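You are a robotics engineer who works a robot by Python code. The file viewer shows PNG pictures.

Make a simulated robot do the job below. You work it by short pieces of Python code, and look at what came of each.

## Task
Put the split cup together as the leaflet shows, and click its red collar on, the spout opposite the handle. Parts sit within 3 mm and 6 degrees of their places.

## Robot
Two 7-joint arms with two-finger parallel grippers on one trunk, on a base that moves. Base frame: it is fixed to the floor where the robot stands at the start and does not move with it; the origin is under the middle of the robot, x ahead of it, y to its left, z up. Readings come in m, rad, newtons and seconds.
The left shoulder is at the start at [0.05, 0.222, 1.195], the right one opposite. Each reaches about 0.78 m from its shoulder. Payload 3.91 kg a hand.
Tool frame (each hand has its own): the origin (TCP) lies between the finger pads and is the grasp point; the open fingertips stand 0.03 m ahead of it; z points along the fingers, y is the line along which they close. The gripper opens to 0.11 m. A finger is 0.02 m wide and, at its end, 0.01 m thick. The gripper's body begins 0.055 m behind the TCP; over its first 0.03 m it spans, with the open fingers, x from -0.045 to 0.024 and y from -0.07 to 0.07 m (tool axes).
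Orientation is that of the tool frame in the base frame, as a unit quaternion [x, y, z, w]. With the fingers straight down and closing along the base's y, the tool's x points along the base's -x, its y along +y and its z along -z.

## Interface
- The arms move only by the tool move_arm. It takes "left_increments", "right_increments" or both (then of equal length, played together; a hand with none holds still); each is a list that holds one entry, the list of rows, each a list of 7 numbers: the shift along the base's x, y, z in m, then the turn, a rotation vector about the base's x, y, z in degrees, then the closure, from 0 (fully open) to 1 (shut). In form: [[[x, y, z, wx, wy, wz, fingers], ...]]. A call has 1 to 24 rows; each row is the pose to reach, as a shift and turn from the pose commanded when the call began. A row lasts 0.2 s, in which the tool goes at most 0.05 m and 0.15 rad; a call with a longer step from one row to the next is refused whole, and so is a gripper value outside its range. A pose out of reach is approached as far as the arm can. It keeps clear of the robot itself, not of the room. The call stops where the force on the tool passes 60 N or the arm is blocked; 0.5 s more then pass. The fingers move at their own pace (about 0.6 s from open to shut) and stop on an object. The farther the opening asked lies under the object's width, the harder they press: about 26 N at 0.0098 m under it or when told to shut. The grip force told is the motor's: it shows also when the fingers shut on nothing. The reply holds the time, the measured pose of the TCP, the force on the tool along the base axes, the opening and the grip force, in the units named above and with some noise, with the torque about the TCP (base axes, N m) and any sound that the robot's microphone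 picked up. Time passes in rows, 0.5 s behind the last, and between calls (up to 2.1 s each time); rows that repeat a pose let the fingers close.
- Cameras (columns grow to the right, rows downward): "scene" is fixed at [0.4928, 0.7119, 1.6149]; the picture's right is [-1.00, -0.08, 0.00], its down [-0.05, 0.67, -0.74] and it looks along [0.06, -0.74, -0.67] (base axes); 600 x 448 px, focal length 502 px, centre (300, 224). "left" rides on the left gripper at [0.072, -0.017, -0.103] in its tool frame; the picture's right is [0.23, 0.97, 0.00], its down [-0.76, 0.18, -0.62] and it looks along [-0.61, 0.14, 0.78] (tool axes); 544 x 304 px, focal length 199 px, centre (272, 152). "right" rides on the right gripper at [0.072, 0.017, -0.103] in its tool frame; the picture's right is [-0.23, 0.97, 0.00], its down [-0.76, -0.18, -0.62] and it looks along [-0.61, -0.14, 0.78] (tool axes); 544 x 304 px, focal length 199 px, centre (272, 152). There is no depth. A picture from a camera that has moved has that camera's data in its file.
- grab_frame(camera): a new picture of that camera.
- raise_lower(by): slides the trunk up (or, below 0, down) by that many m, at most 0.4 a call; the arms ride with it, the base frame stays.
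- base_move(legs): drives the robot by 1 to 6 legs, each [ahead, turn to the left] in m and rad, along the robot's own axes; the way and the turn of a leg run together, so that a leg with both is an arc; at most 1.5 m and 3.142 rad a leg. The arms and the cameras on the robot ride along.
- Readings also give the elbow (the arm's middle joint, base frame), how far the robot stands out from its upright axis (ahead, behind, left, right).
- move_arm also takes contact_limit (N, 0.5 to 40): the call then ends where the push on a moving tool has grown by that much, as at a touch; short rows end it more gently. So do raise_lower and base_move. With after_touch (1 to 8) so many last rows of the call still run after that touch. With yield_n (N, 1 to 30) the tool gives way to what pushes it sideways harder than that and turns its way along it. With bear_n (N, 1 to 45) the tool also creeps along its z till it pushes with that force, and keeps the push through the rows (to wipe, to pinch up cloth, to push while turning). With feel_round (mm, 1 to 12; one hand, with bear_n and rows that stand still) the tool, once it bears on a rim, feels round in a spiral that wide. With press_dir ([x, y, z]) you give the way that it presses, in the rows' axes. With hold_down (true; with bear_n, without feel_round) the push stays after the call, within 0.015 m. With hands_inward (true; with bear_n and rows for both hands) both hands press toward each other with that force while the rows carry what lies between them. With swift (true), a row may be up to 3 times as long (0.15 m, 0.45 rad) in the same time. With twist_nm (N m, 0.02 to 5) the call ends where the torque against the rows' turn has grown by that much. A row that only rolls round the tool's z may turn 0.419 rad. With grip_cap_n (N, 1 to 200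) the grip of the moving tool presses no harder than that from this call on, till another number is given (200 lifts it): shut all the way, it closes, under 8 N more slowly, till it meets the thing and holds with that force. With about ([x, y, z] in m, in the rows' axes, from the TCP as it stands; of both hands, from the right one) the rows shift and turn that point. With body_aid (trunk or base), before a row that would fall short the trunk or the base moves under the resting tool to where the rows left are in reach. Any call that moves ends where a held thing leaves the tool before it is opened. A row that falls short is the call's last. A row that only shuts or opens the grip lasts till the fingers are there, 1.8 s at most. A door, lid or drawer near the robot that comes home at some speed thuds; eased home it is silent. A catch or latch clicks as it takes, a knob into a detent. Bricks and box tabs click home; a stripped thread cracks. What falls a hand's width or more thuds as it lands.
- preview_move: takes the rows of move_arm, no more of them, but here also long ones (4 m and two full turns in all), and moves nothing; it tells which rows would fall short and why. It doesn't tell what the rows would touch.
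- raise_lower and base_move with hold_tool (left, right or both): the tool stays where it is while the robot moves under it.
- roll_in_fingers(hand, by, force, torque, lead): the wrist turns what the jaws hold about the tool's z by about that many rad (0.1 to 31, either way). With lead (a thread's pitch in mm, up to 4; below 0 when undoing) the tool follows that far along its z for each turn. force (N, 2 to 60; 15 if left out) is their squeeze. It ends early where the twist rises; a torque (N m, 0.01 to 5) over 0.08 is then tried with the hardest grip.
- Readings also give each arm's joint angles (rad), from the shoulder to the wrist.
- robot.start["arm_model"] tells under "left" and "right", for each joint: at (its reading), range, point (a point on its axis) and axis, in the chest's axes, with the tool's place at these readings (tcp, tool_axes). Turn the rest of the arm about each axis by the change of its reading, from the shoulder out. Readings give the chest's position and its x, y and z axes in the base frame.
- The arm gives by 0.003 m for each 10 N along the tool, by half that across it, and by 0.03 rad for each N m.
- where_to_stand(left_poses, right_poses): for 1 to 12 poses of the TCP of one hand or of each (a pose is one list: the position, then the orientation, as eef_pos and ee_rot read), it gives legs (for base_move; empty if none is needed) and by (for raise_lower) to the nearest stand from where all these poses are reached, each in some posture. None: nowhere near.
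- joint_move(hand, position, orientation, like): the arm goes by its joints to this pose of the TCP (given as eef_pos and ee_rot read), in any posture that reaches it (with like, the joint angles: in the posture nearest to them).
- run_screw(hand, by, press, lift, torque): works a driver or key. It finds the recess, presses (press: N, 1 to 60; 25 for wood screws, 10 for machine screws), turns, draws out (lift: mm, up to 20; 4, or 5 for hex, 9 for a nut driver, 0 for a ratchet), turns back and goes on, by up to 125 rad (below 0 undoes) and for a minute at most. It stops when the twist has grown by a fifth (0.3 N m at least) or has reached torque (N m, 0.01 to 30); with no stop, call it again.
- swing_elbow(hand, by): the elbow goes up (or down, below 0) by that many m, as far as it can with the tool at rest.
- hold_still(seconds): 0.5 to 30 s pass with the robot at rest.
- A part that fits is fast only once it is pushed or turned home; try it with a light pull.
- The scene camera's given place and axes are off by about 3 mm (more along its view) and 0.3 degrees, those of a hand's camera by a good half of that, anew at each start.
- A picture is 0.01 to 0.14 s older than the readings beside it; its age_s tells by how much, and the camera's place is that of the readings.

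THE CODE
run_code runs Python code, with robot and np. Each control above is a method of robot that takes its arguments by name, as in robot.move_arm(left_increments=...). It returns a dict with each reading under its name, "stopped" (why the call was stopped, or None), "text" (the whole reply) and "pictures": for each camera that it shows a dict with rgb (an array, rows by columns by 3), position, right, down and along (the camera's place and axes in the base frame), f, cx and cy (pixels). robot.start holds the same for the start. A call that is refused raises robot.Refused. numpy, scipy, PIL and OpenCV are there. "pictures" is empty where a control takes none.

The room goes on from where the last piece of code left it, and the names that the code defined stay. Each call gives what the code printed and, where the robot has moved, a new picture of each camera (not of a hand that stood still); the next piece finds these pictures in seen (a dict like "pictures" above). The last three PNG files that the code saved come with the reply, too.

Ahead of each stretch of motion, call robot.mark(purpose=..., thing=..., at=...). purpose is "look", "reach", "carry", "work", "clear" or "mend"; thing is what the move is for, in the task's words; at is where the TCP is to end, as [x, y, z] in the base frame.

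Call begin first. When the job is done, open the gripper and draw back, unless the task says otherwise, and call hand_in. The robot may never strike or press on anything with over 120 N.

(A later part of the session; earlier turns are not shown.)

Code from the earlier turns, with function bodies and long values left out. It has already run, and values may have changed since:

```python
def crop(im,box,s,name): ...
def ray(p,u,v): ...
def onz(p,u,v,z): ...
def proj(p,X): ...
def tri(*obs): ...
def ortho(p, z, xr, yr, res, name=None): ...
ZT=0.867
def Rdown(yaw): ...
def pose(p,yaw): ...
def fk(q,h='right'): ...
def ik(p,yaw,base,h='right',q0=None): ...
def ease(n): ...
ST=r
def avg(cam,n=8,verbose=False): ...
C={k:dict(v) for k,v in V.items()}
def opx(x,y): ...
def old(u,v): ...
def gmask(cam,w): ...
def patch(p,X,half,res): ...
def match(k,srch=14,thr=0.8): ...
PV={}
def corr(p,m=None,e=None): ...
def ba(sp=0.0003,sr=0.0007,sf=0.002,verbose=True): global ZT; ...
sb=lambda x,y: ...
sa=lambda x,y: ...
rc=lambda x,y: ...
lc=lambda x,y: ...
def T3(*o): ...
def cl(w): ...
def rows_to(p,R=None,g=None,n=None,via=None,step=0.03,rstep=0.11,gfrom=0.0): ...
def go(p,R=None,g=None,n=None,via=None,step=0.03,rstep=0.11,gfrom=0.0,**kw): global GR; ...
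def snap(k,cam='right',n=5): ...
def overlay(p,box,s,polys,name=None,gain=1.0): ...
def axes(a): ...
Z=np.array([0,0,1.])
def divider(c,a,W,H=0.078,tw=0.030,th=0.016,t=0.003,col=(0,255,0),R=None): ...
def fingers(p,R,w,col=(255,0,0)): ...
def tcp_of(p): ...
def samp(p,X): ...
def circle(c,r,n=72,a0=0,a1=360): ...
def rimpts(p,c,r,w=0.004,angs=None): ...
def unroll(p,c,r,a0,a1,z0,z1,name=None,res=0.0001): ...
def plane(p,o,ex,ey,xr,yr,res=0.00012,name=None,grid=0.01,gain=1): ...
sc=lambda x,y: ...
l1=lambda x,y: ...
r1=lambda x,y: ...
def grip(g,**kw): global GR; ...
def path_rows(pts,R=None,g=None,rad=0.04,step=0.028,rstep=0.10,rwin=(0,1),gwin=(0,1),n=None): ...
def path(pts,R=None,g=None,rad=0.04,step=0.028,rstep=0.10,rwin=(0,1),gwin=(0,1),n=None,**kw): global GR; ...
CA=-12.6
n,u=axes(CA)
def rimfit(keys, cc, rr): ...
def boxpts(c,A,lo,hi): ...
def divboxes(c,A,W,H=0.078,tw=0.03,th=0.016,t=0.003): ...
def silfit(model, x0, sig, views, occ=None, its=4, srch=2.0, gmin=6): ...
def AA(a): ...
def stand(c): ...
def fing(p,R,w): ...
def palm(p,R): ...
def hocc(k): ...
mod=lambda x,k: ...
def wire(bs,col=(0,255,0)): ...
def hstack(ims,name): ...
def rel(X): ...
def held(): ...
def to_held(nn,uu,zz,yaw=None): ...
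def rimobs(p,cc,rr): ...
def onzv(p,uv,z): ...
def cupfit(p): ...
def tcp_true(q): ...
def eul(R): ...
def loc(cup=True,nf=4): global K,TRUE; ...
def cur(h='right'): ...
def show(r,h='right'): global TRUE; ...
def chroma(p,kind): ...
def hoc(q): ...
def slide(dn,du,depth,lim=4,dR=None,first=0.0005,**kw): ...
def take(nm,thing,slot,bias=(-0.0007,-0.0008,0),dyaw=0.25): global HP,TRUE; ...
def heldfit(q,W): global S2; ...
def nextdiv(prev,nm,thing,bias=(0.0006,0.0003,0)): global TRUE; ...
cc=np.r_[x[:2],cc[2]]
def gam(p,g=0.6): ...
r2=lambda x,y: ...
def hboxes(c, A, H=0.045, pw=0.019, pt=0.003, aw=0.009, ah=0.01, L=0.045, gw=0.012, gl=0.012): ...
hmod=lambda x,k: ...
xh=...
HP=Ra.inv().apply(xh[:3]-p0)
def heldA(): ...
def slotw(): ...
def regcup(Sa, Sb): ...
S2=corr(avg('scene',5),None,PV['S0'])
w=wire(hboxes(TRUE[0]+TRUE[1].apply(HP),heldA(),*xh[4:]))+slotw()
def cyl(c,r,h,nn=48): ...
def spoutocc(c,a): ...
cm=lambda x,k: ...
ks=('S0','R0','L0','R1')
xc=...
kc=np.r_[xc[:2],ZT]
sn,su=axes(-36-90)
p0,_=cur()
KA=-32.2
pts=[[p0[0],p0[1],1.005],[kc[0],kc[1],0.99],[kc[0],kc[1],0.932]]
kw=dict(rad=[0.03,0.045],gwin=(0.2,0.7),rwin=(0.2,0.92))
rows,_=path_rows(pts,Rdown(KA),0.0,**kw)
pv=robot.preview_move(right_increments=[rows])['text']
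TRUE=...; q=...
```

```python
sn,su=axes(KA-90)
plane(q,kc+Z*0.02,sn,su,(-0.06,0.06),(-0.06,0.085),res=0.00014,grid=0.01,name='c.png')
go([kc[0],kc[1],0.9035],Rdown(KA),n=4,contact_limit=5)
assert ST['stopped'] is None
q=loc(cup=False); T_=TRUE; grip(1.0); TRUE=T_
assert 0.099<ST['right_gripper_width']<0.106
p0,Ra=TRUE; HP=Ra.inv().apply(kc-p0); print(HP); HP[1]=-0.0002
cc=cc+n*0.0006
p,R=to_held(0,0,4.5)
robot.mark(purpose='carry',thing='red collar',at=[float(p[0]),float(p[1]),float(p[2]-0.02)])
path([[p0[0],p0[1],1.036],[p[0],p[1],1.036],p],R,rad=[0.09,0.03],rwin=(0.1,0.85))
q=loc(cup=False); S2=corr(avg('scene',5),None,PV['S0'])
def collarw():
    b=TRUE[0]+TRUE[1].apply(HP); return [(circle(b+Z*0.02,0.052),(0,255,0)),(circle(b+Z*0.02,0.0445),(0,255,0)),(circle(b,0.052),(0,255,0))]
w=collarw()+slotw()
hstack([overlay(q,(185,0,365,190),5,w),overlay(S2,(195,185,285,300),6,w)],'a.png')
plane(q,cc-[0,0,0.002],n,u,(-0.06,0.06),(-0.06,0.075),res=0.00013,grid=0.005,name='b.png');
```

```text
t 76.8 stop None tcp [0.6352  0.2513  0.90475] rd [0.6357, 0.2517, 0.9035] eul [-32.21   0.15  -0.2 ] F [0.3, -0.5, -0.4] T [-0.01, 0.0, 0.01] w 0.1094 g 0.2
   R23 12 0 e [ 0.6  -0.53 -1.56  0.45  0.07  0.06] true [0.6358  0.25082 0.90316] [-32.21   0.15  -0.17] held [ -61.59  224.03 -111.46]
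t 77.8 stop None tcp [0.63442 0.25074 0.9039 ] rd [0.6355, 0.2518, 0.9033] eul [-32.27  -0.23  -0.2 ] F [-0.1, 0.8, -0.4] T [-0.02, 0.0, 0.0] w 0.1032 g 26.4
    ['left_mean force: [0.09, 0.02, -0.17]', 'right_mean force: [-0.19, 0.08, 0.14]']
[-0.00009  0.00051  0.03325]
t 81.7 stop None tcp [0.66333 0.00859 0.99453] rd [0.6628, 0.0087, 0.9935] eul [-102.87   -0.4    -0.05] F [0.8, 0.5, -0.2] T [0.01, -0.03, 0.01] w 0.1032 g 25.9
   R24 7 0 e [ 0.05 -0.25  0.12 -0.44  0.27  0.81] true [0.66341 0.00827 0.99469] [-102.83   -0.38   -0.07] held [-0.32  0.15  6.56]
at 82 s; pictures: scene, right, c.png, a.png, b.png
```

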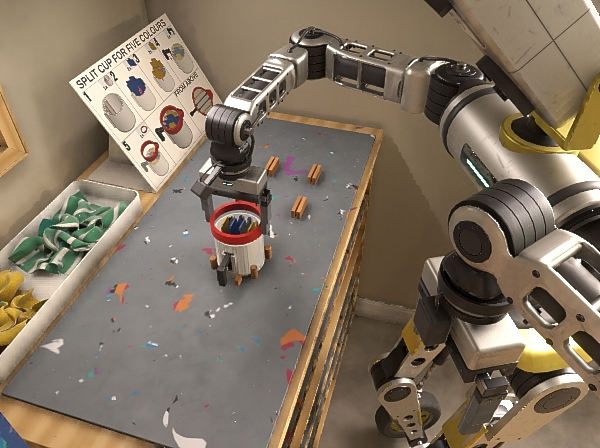

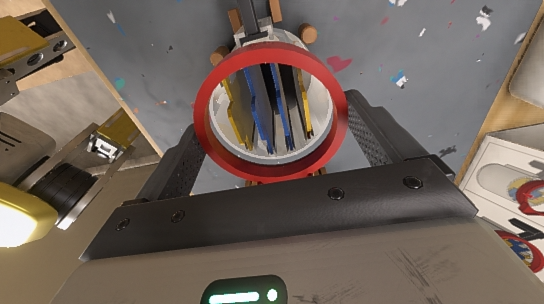

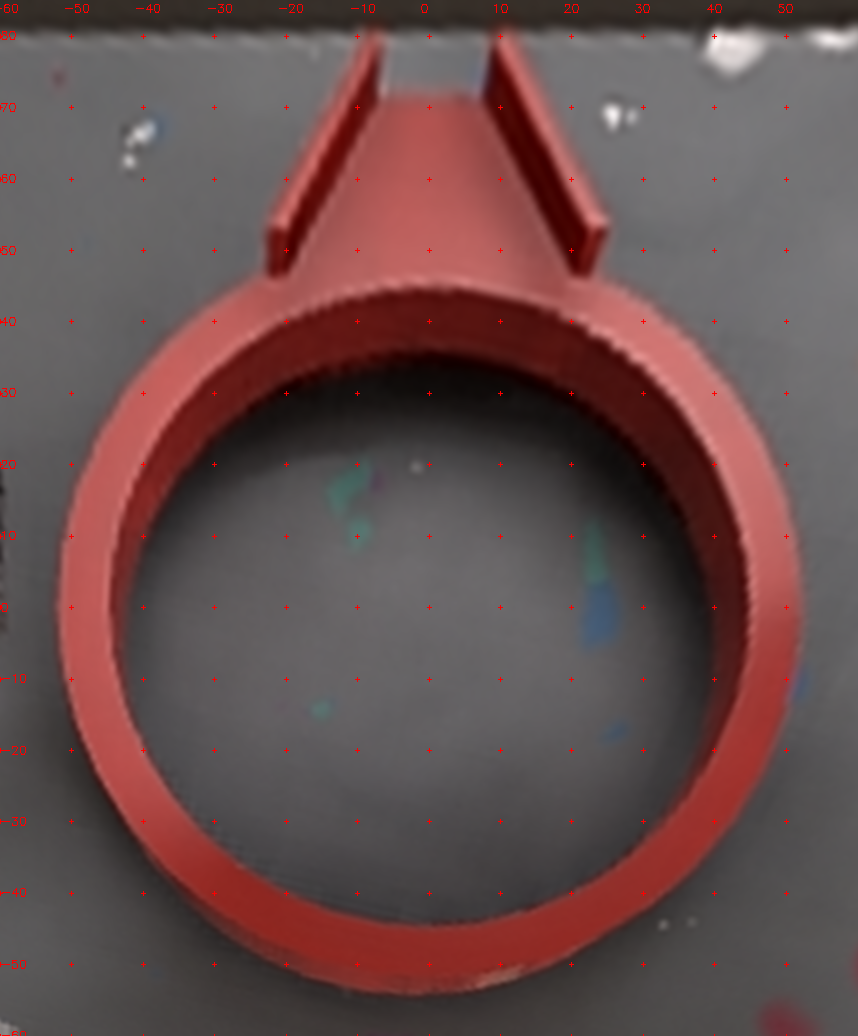

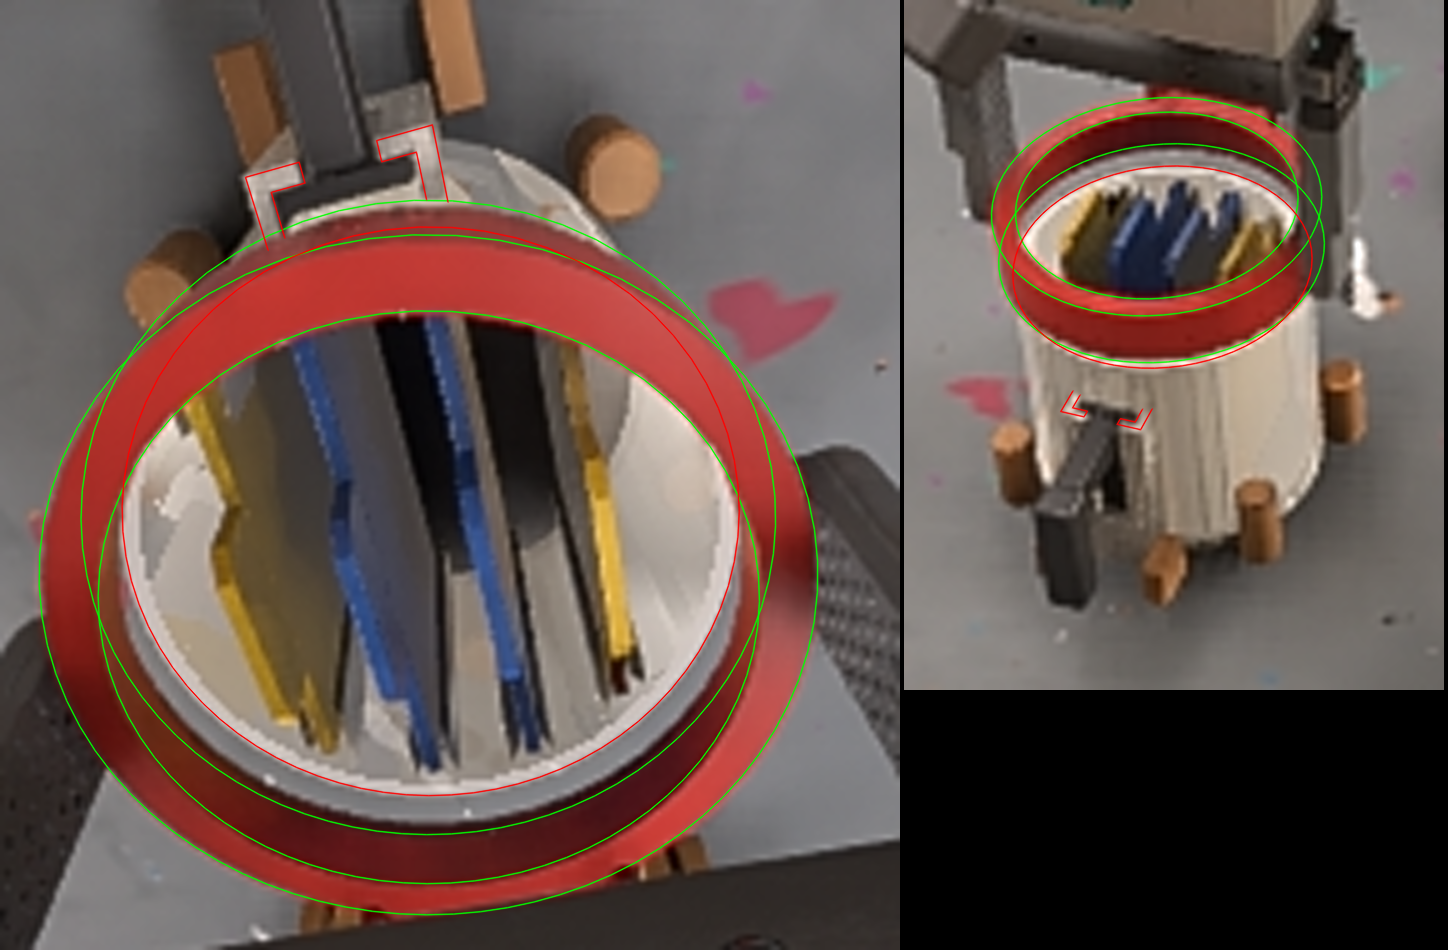

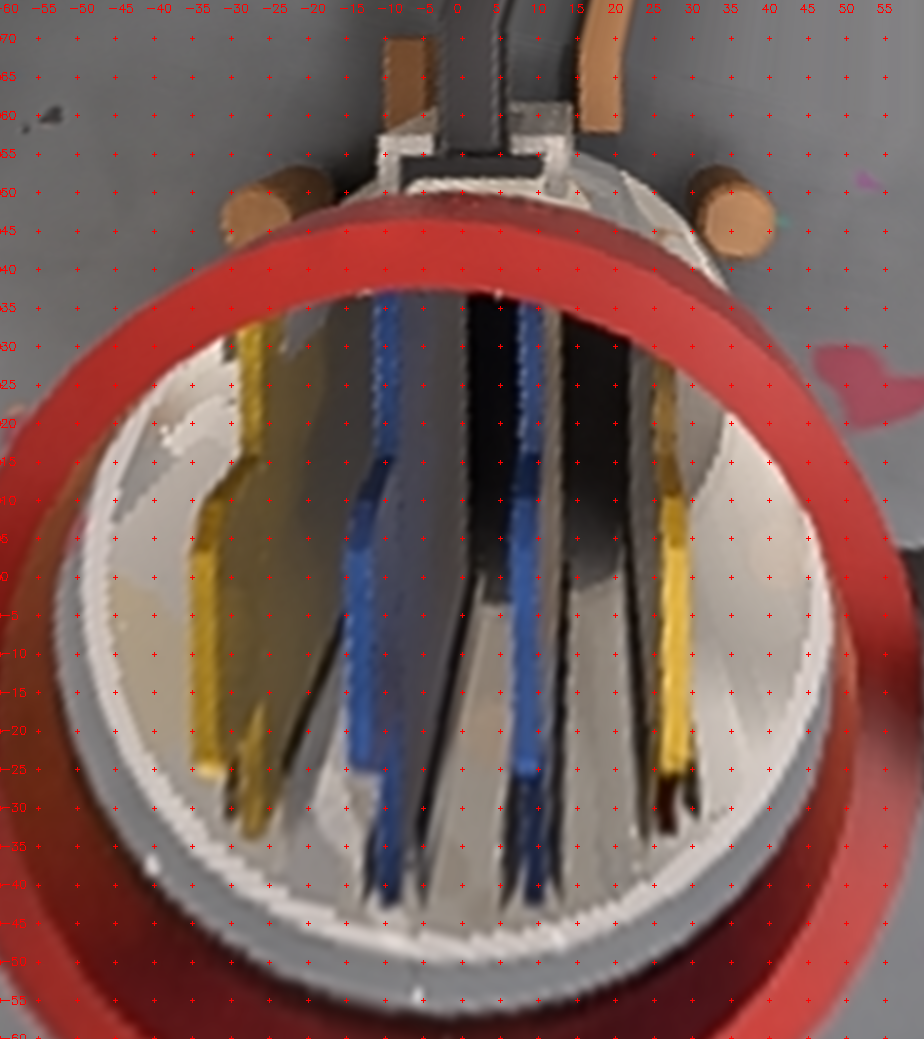

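```python
cupfit(q)
d=(n*0.35+u*0.0)/1000
rows=[[float(d[0]),float(d[1]),-z,0.03,0.25,0.3,1.0] for z in (0.001,0.004,0.007,0.010,0.013,0.016,0.018,0.020,0.022,0.024,0.026)]
r=robot.move_arm(right_increments=[rows],contact_limit=6); show(r)
q=loc(cup=False); S2=corr(avg('scene',5),None,PV['S0'])
w=collarw()+slotw()[:2]
hstack([overlay(q,(185,0,365,190),5,w),overlay(S2,(195,185,285,300),6,w)],'a.png')
```

```text
cup in view rel [-0.25 -0.05  0.  ] R 0.04819 71 0.12
t 83.7 stop stopped in row 8 (right hand): the force on the tool changed by as much as was asked; the commanded pose now lies on the row's line, as far along as the tool got tcp [0.66339 0.00856 0.9795 ] rd [0.6652, 0.0086, 0.9801] eul [-102.26    0.08   -0.05] F [-0.9, -0.9, 0.4] T [-0.05, 0.02, 0.0] w 0.1032 g 26.1
    ['heard: snap', "stopped in row 8 (right hand): the force on the tool changed by as much as was asked; the commanded pose now lies on the row's line, as far along as the tool got"]
   R25 5 0 e [ 0.48 -0.41  0.73 -0.56 -0.78  0.27] true [0.66397 0.00808 0.98024] [-102.24    0.03   -0.08] held [ 0.04  0.02 -7.9 ]
at 84 s; pictures: scene, right, a.png
```

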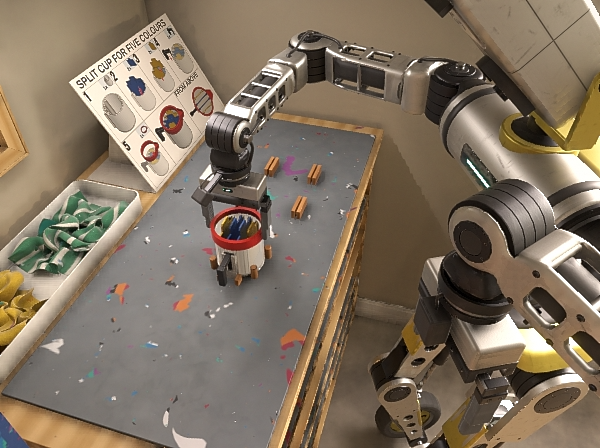

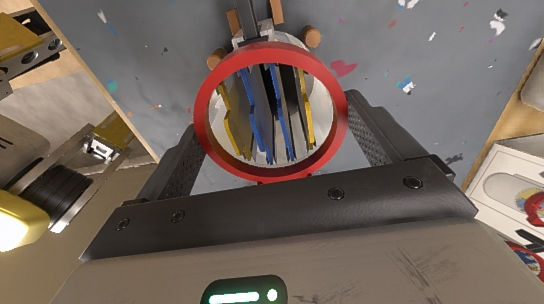

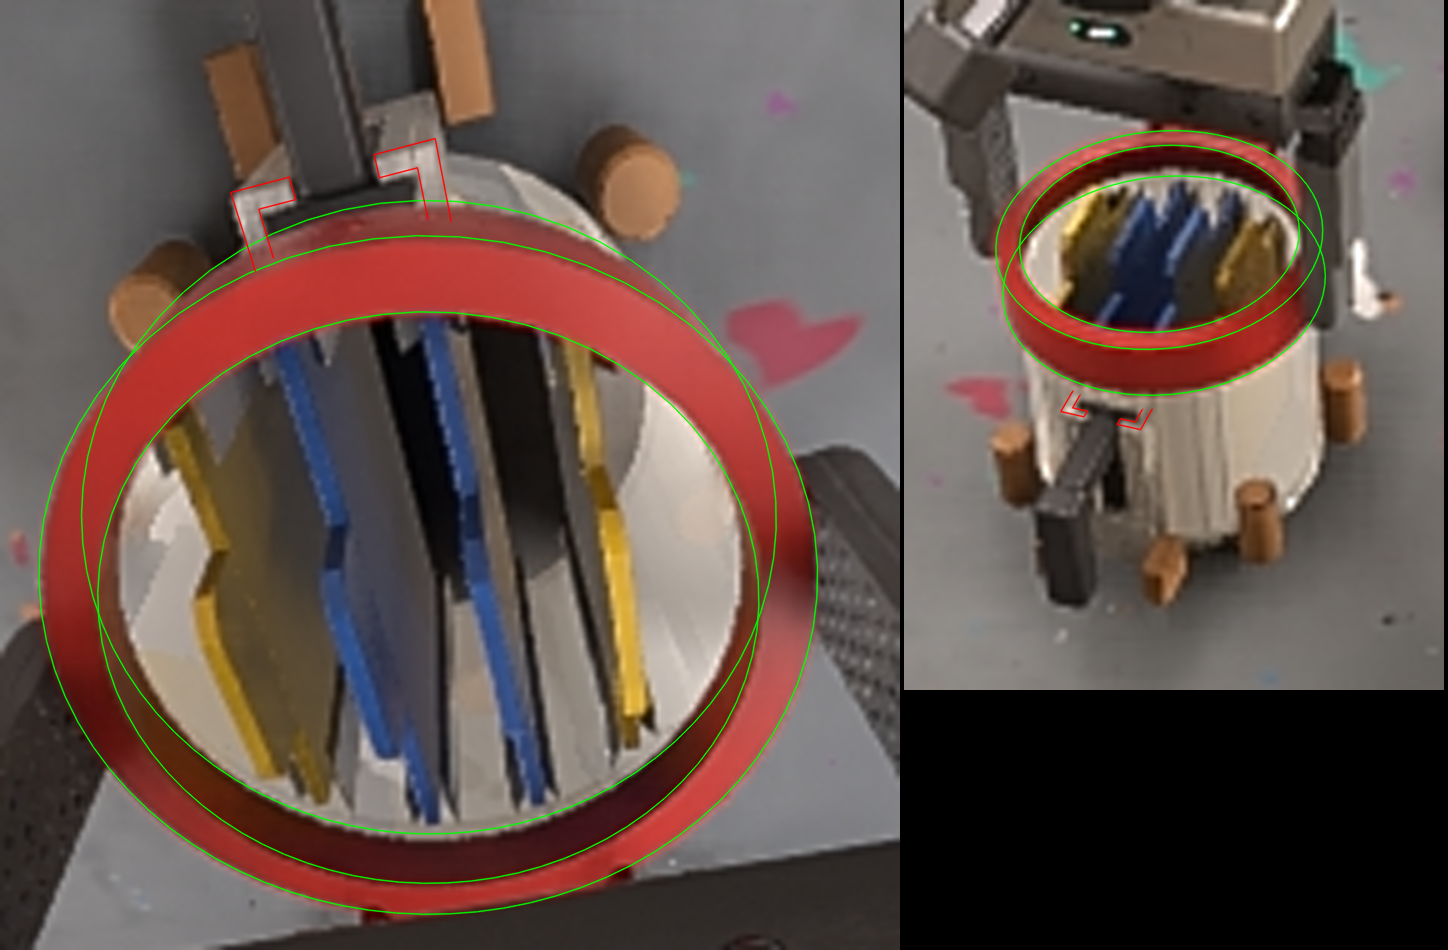

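```python
p0,_=cur(); qA=q; SA=S2
robot.mark(purpose='work',thing='red collar',at=[float(p0[0]),float(p0[1]),float(p0[2])])
r=robot.move_arm(right_increments=[[[0,0,-z,0,0,0,1.0] for z in (0.0015,0.003,0.0045,0.006)]],contact_limit=22); show(r)
q=loc(cup=False)
print('dz',(TRUE[0]-p0)*1000)
crop(q,(185,0,365,190),5,'a.png')
```

```text
t 84.7 stop None tcp [0.66335 0.00849 0.97946] rd [0.6652, 0.0086, 0.9801] eul [-102.26    0.04   -0.03] F [-0.2, -1.5, 12.7] T [-0.07, 0.13, -0.01] w 0.1032 g 26.1
   R26 5 0 e [ 0.47 -0.37  0.72 -0.54 -0.78  0.31] true [0.66393 0.00805 0.98019] [-102.24   -0.     -0.06] held [ 0.02  0.   -7.94]
dz [-0.04069 -0.02472 -0.04579]
at 85 s; pictures: scene, a.png
```

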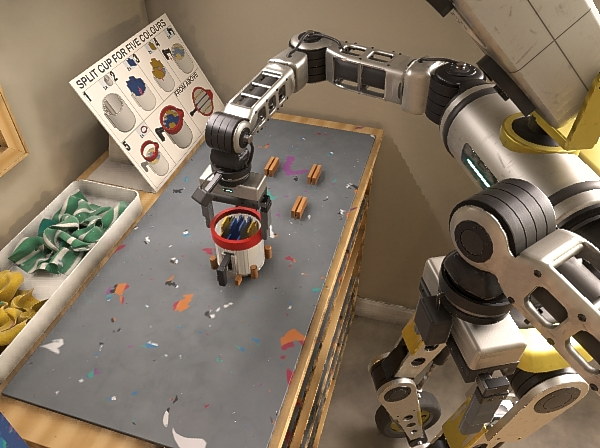

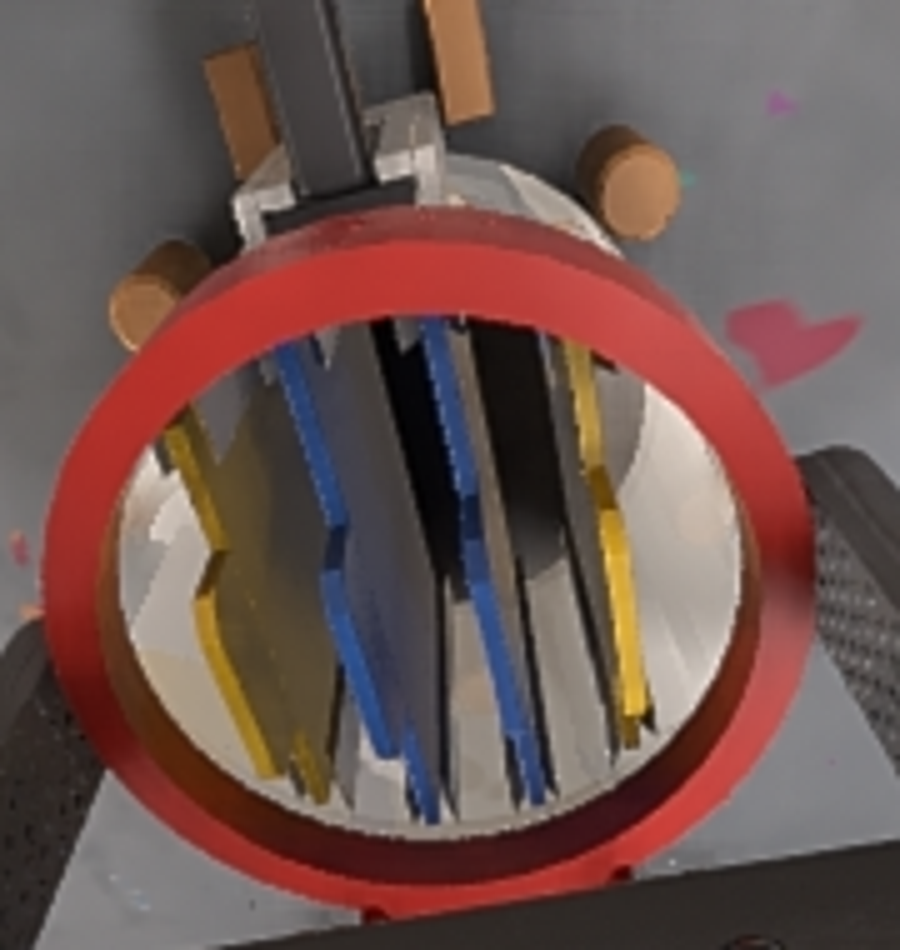

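```python
r=robot.move_arm(right_increments=[[[0,0,z,0,0,0,1.0] for z in (0.004,0.007,0.009,0.0105)]]); show(r)
q=loc(cup=False); S2=corr(avg('scene',5),None,PV['S0'])
print('dz',(TRUE[0]-p0)*1000); regcup(SA,S2)
hstack([overlay(qA,(195,0,355,190),4,[]),overlay(q,(195,0,355,190),4,[])],'a.png')
hstack([overlay(SA,(200,200,280,295),8,[]),overlay(S2,(200,200,280,295),8,[])],'b.png')
```

```text
t 85.8 stop None tcp [0.66365 0.00889 0.98425] rd [0.6653, 0.009, 0.9821] eul [-102.26    0.1    -0.25] F [0.9, 0.3, -3.3] T [-0.01, 0.01, 0.02] w 0.1032 g 25.9
   R27 6 0 e [ 0.03 -0.64 -0.33 -0.11  0.04  0.4 ] true [0.66371 0.00823 0.98393] [-102.24    0.1    -0.25] held [-0.27  0.01 -4.21]
dz [-0.26053  0.1532   3.69073]
right wall [ 0.11 -1.46] 0.18
slot tops [-0.01 -1.55] 0.46
rim front [-0.66 -1.17] 0.23
foot [-0.14 -1.11] 0.28
at 86 s; pictures: scene, right, a.png, b.png
```

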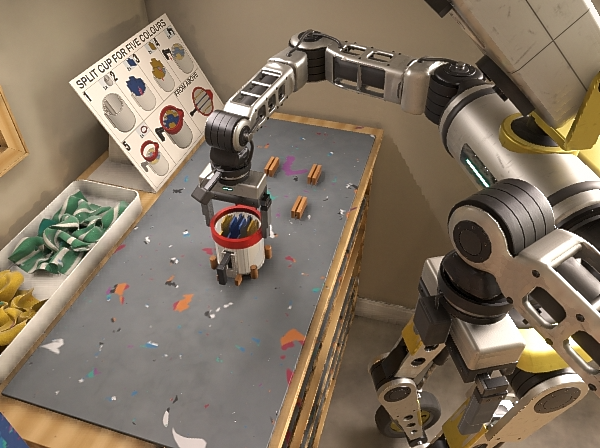

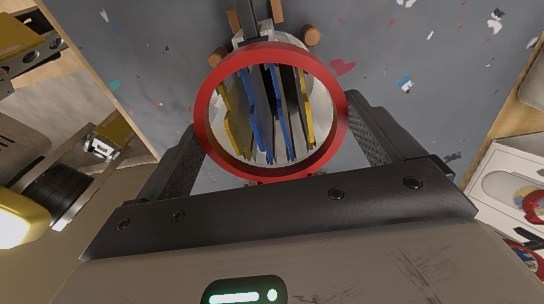

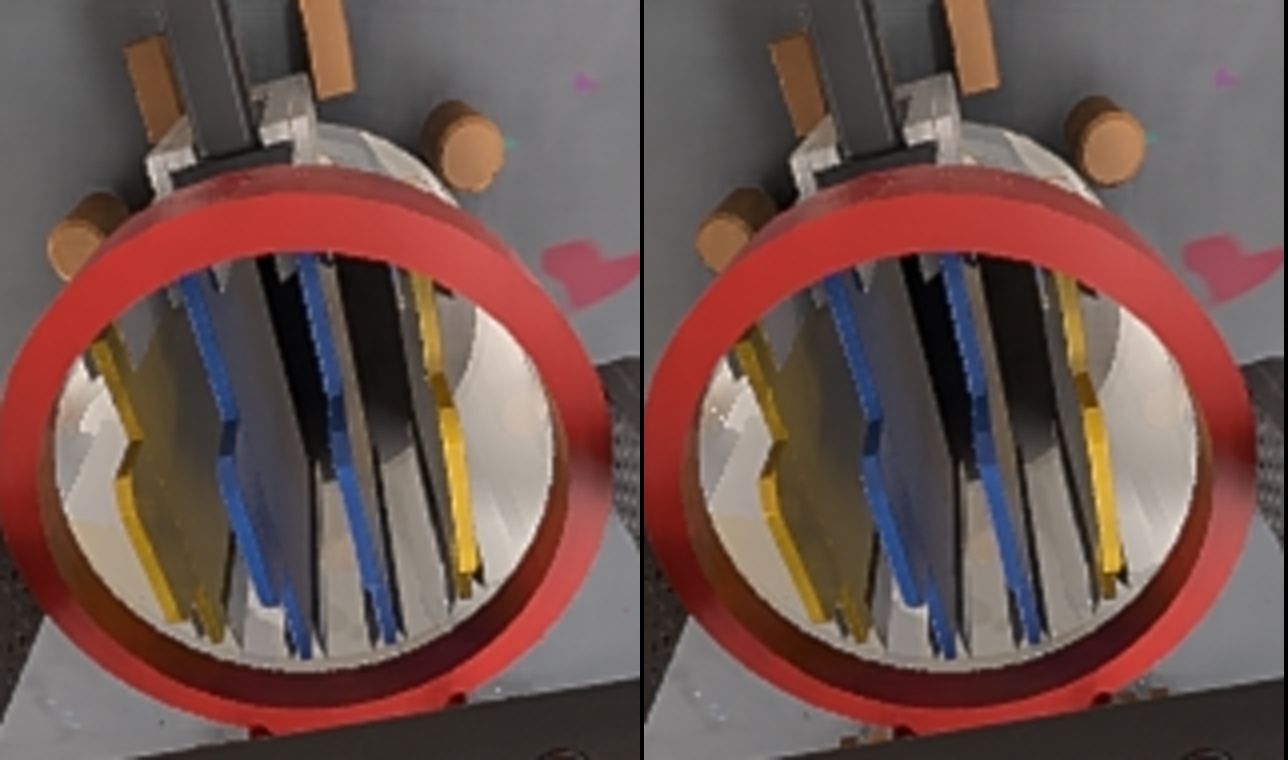

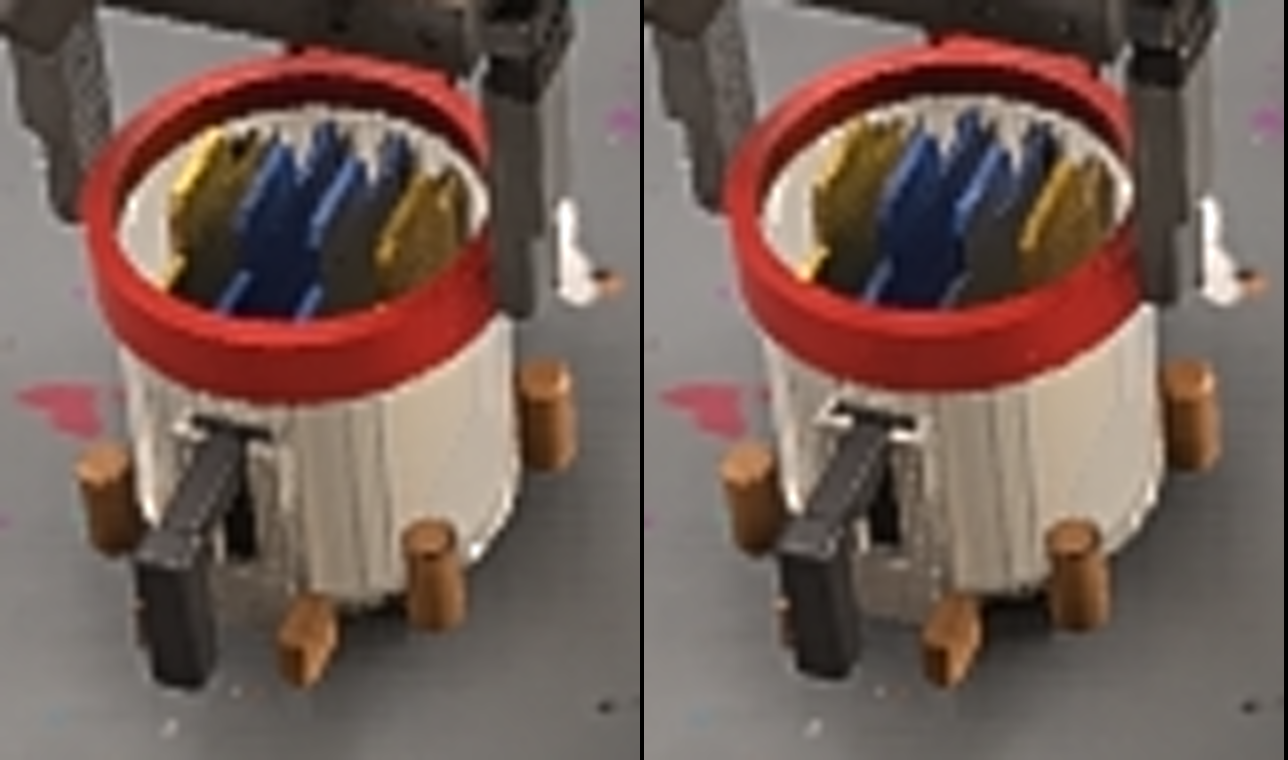

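```python
r=robot.move_arm(right_increments=[[[0,0,-z,0,0,0,1.0] for z in (0.0025,0.0042,0.005)]]); show(r)
robot.mark(purpose='clear',thing='finished split cup',at=[0.58,0.02,1.11])
grip(0.0)
p0,_=cur()
path([[p0[0],p0[1],1.07],[0.58,0.02,1.11]],None,rad=0.045)
q=loc(cup=False); S2=corr(avg('scene',6),None,PV['S0'])
plane(q,cc+[0,0,0.012],n,u,(-0.07,0.07),(-0.09,0.075),res=0.00016,grid=0.01,name='a.png');
w=sum([wire(divboxes(cc+n*s/1000-Z*0.002,AA(CA),W,0.002,0.03,0.018)) for s,W in ((-27,.0674),(-9,.085),(9,.085),(27,.0674))],[])+wire(hboxes(cc+u*0.0505-Z*0.063,AA(CA),*xh[4:]))+[(circle(cc+Z*0.012,0.052),(0,255,0))]
hstack([overlay(S2,(195,185,285,295),7,[]),overlay(S2,(195,185,285,295),7,w)],'b.png')
uv=proj(q,cc).astype(int); overlay(q,(uv[0]-65,0,uv[0]+65,125),8,w,'c.png');
```

```text
t 86.5 stop None tcp [0.66371 0.00825 0.97995] rd [0.6639, 0.0093, 0.9811] eul [-102.3     0.16   -0.23] F [1.1, -0.1, -1.4] T [0.04, -0.06, -0.02] w 0.1032 g 25.9
t 87.1 stop None tcp [0.66412 0.00906 0.98001] rd [0.663, 0.0087, 0.9796] eul [-102.22    0.14   -0.2 ] F [0.3, 0.2, -0.2] T [0.0, -0.02, 0.01] w 0.11 g 0.1
    ['left_mean force: [0.18, -0.01, -0.01]', 'right_mean force: [-0.25, -0.5, 0.0]']
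t 88.9 stop None tcp [0.57956 0.0196  1.11075] rd [0.5799, 0.0217, 1.1096] eul [-102.31   -0.05   -0.32] F [0.4, 0.5, 0.5] T [0.01, -0.01, -0.01] w 0.11 g 0.1
   R28 19 0 e [ 0.37 -0.02 -0.59  0.62 -0.63  1.02] true [0.58006 0.01961 1.11009] [-102.25   -0.08   -0.28] held [-84.28  -7.13 121.96]
at 89 s; pictures: scene, right, a.png, b.png, c.png
```

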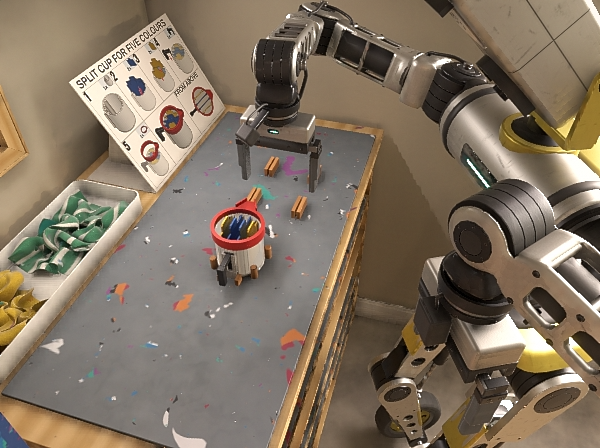

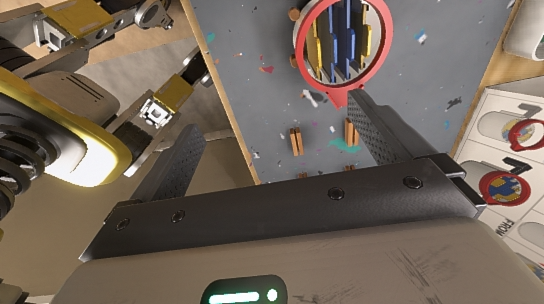

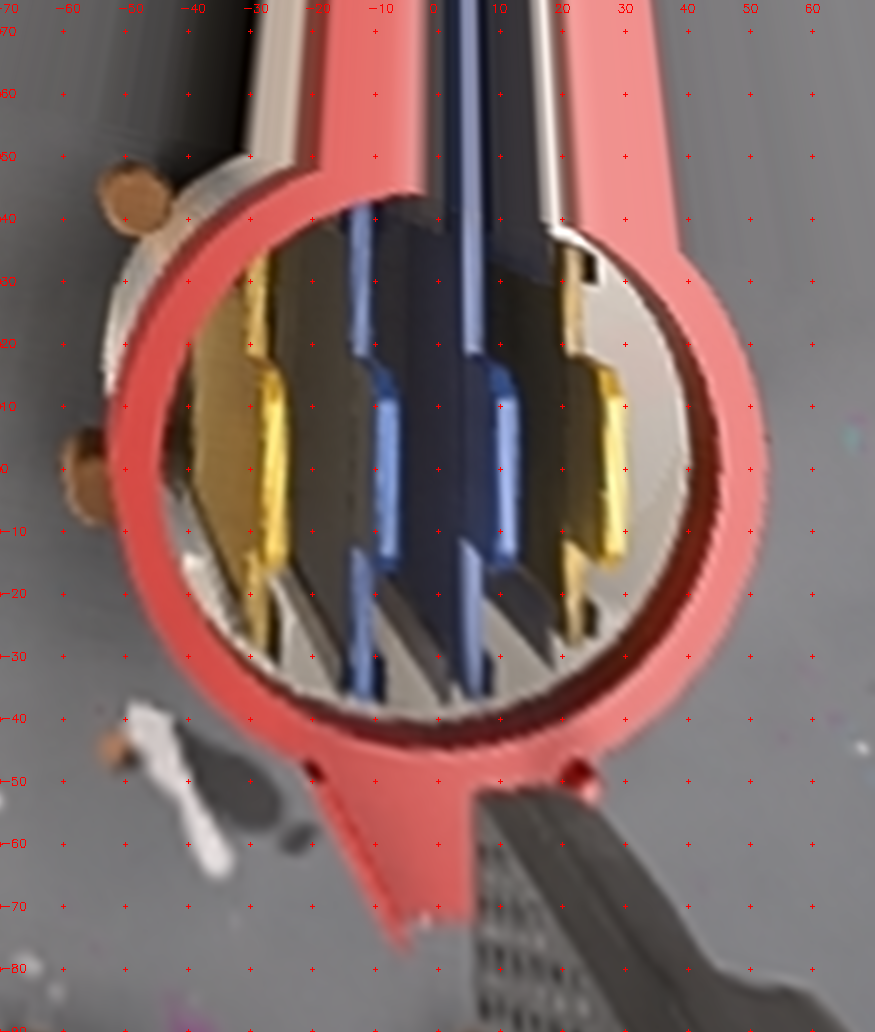

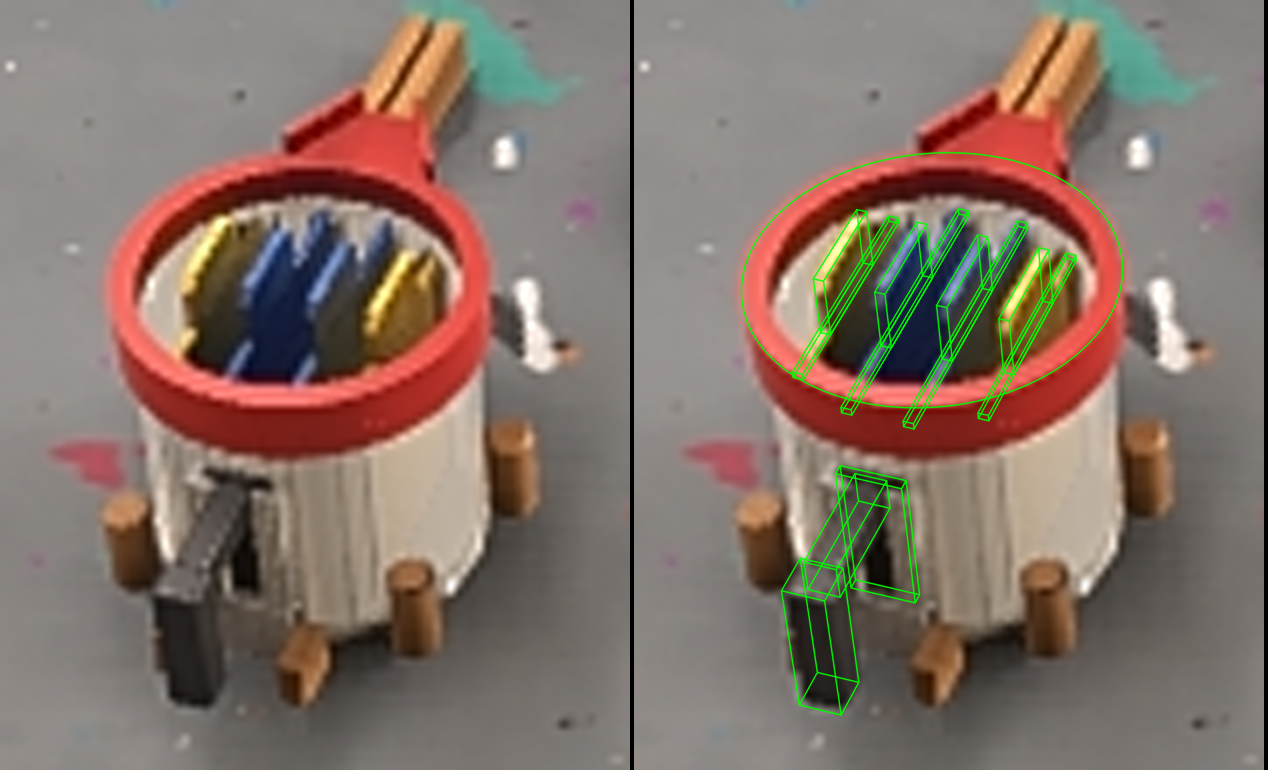

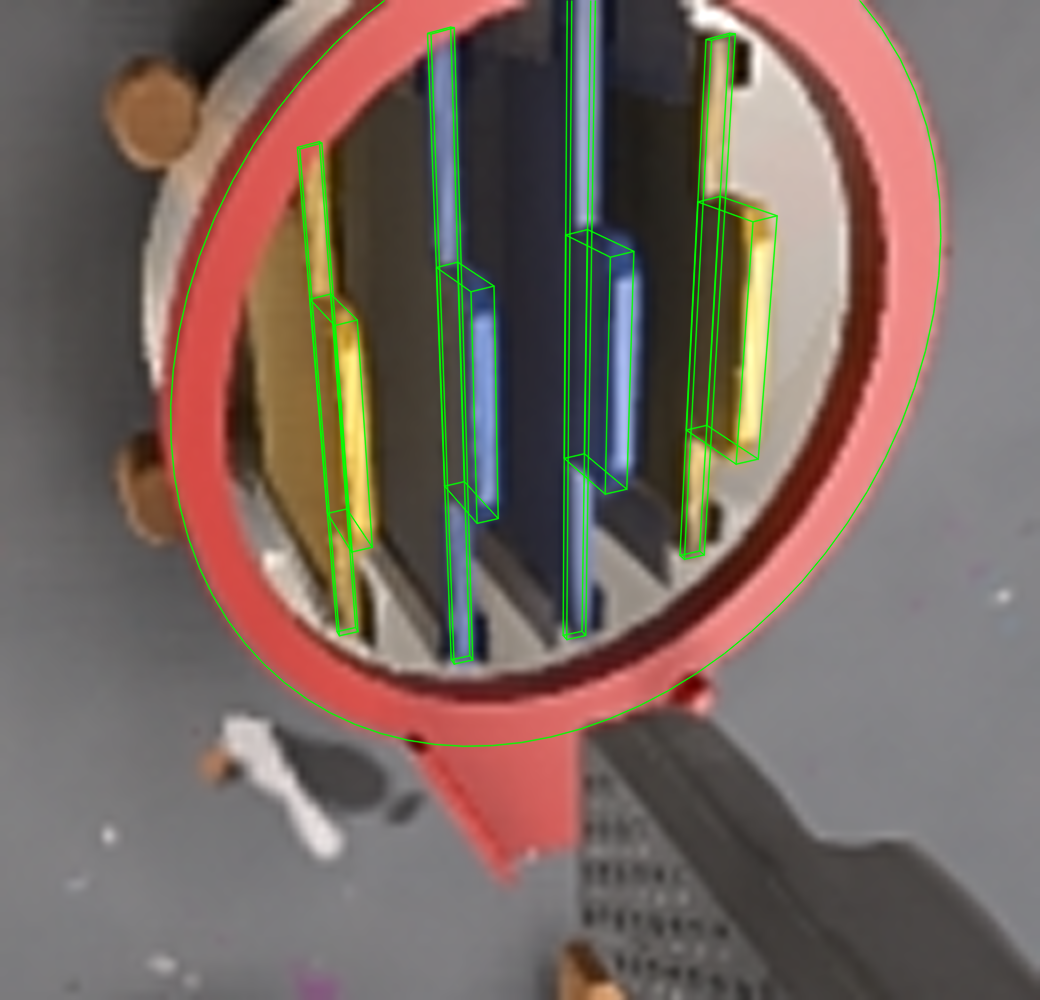

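Request:
hand_in()

```text
Handed in.
```

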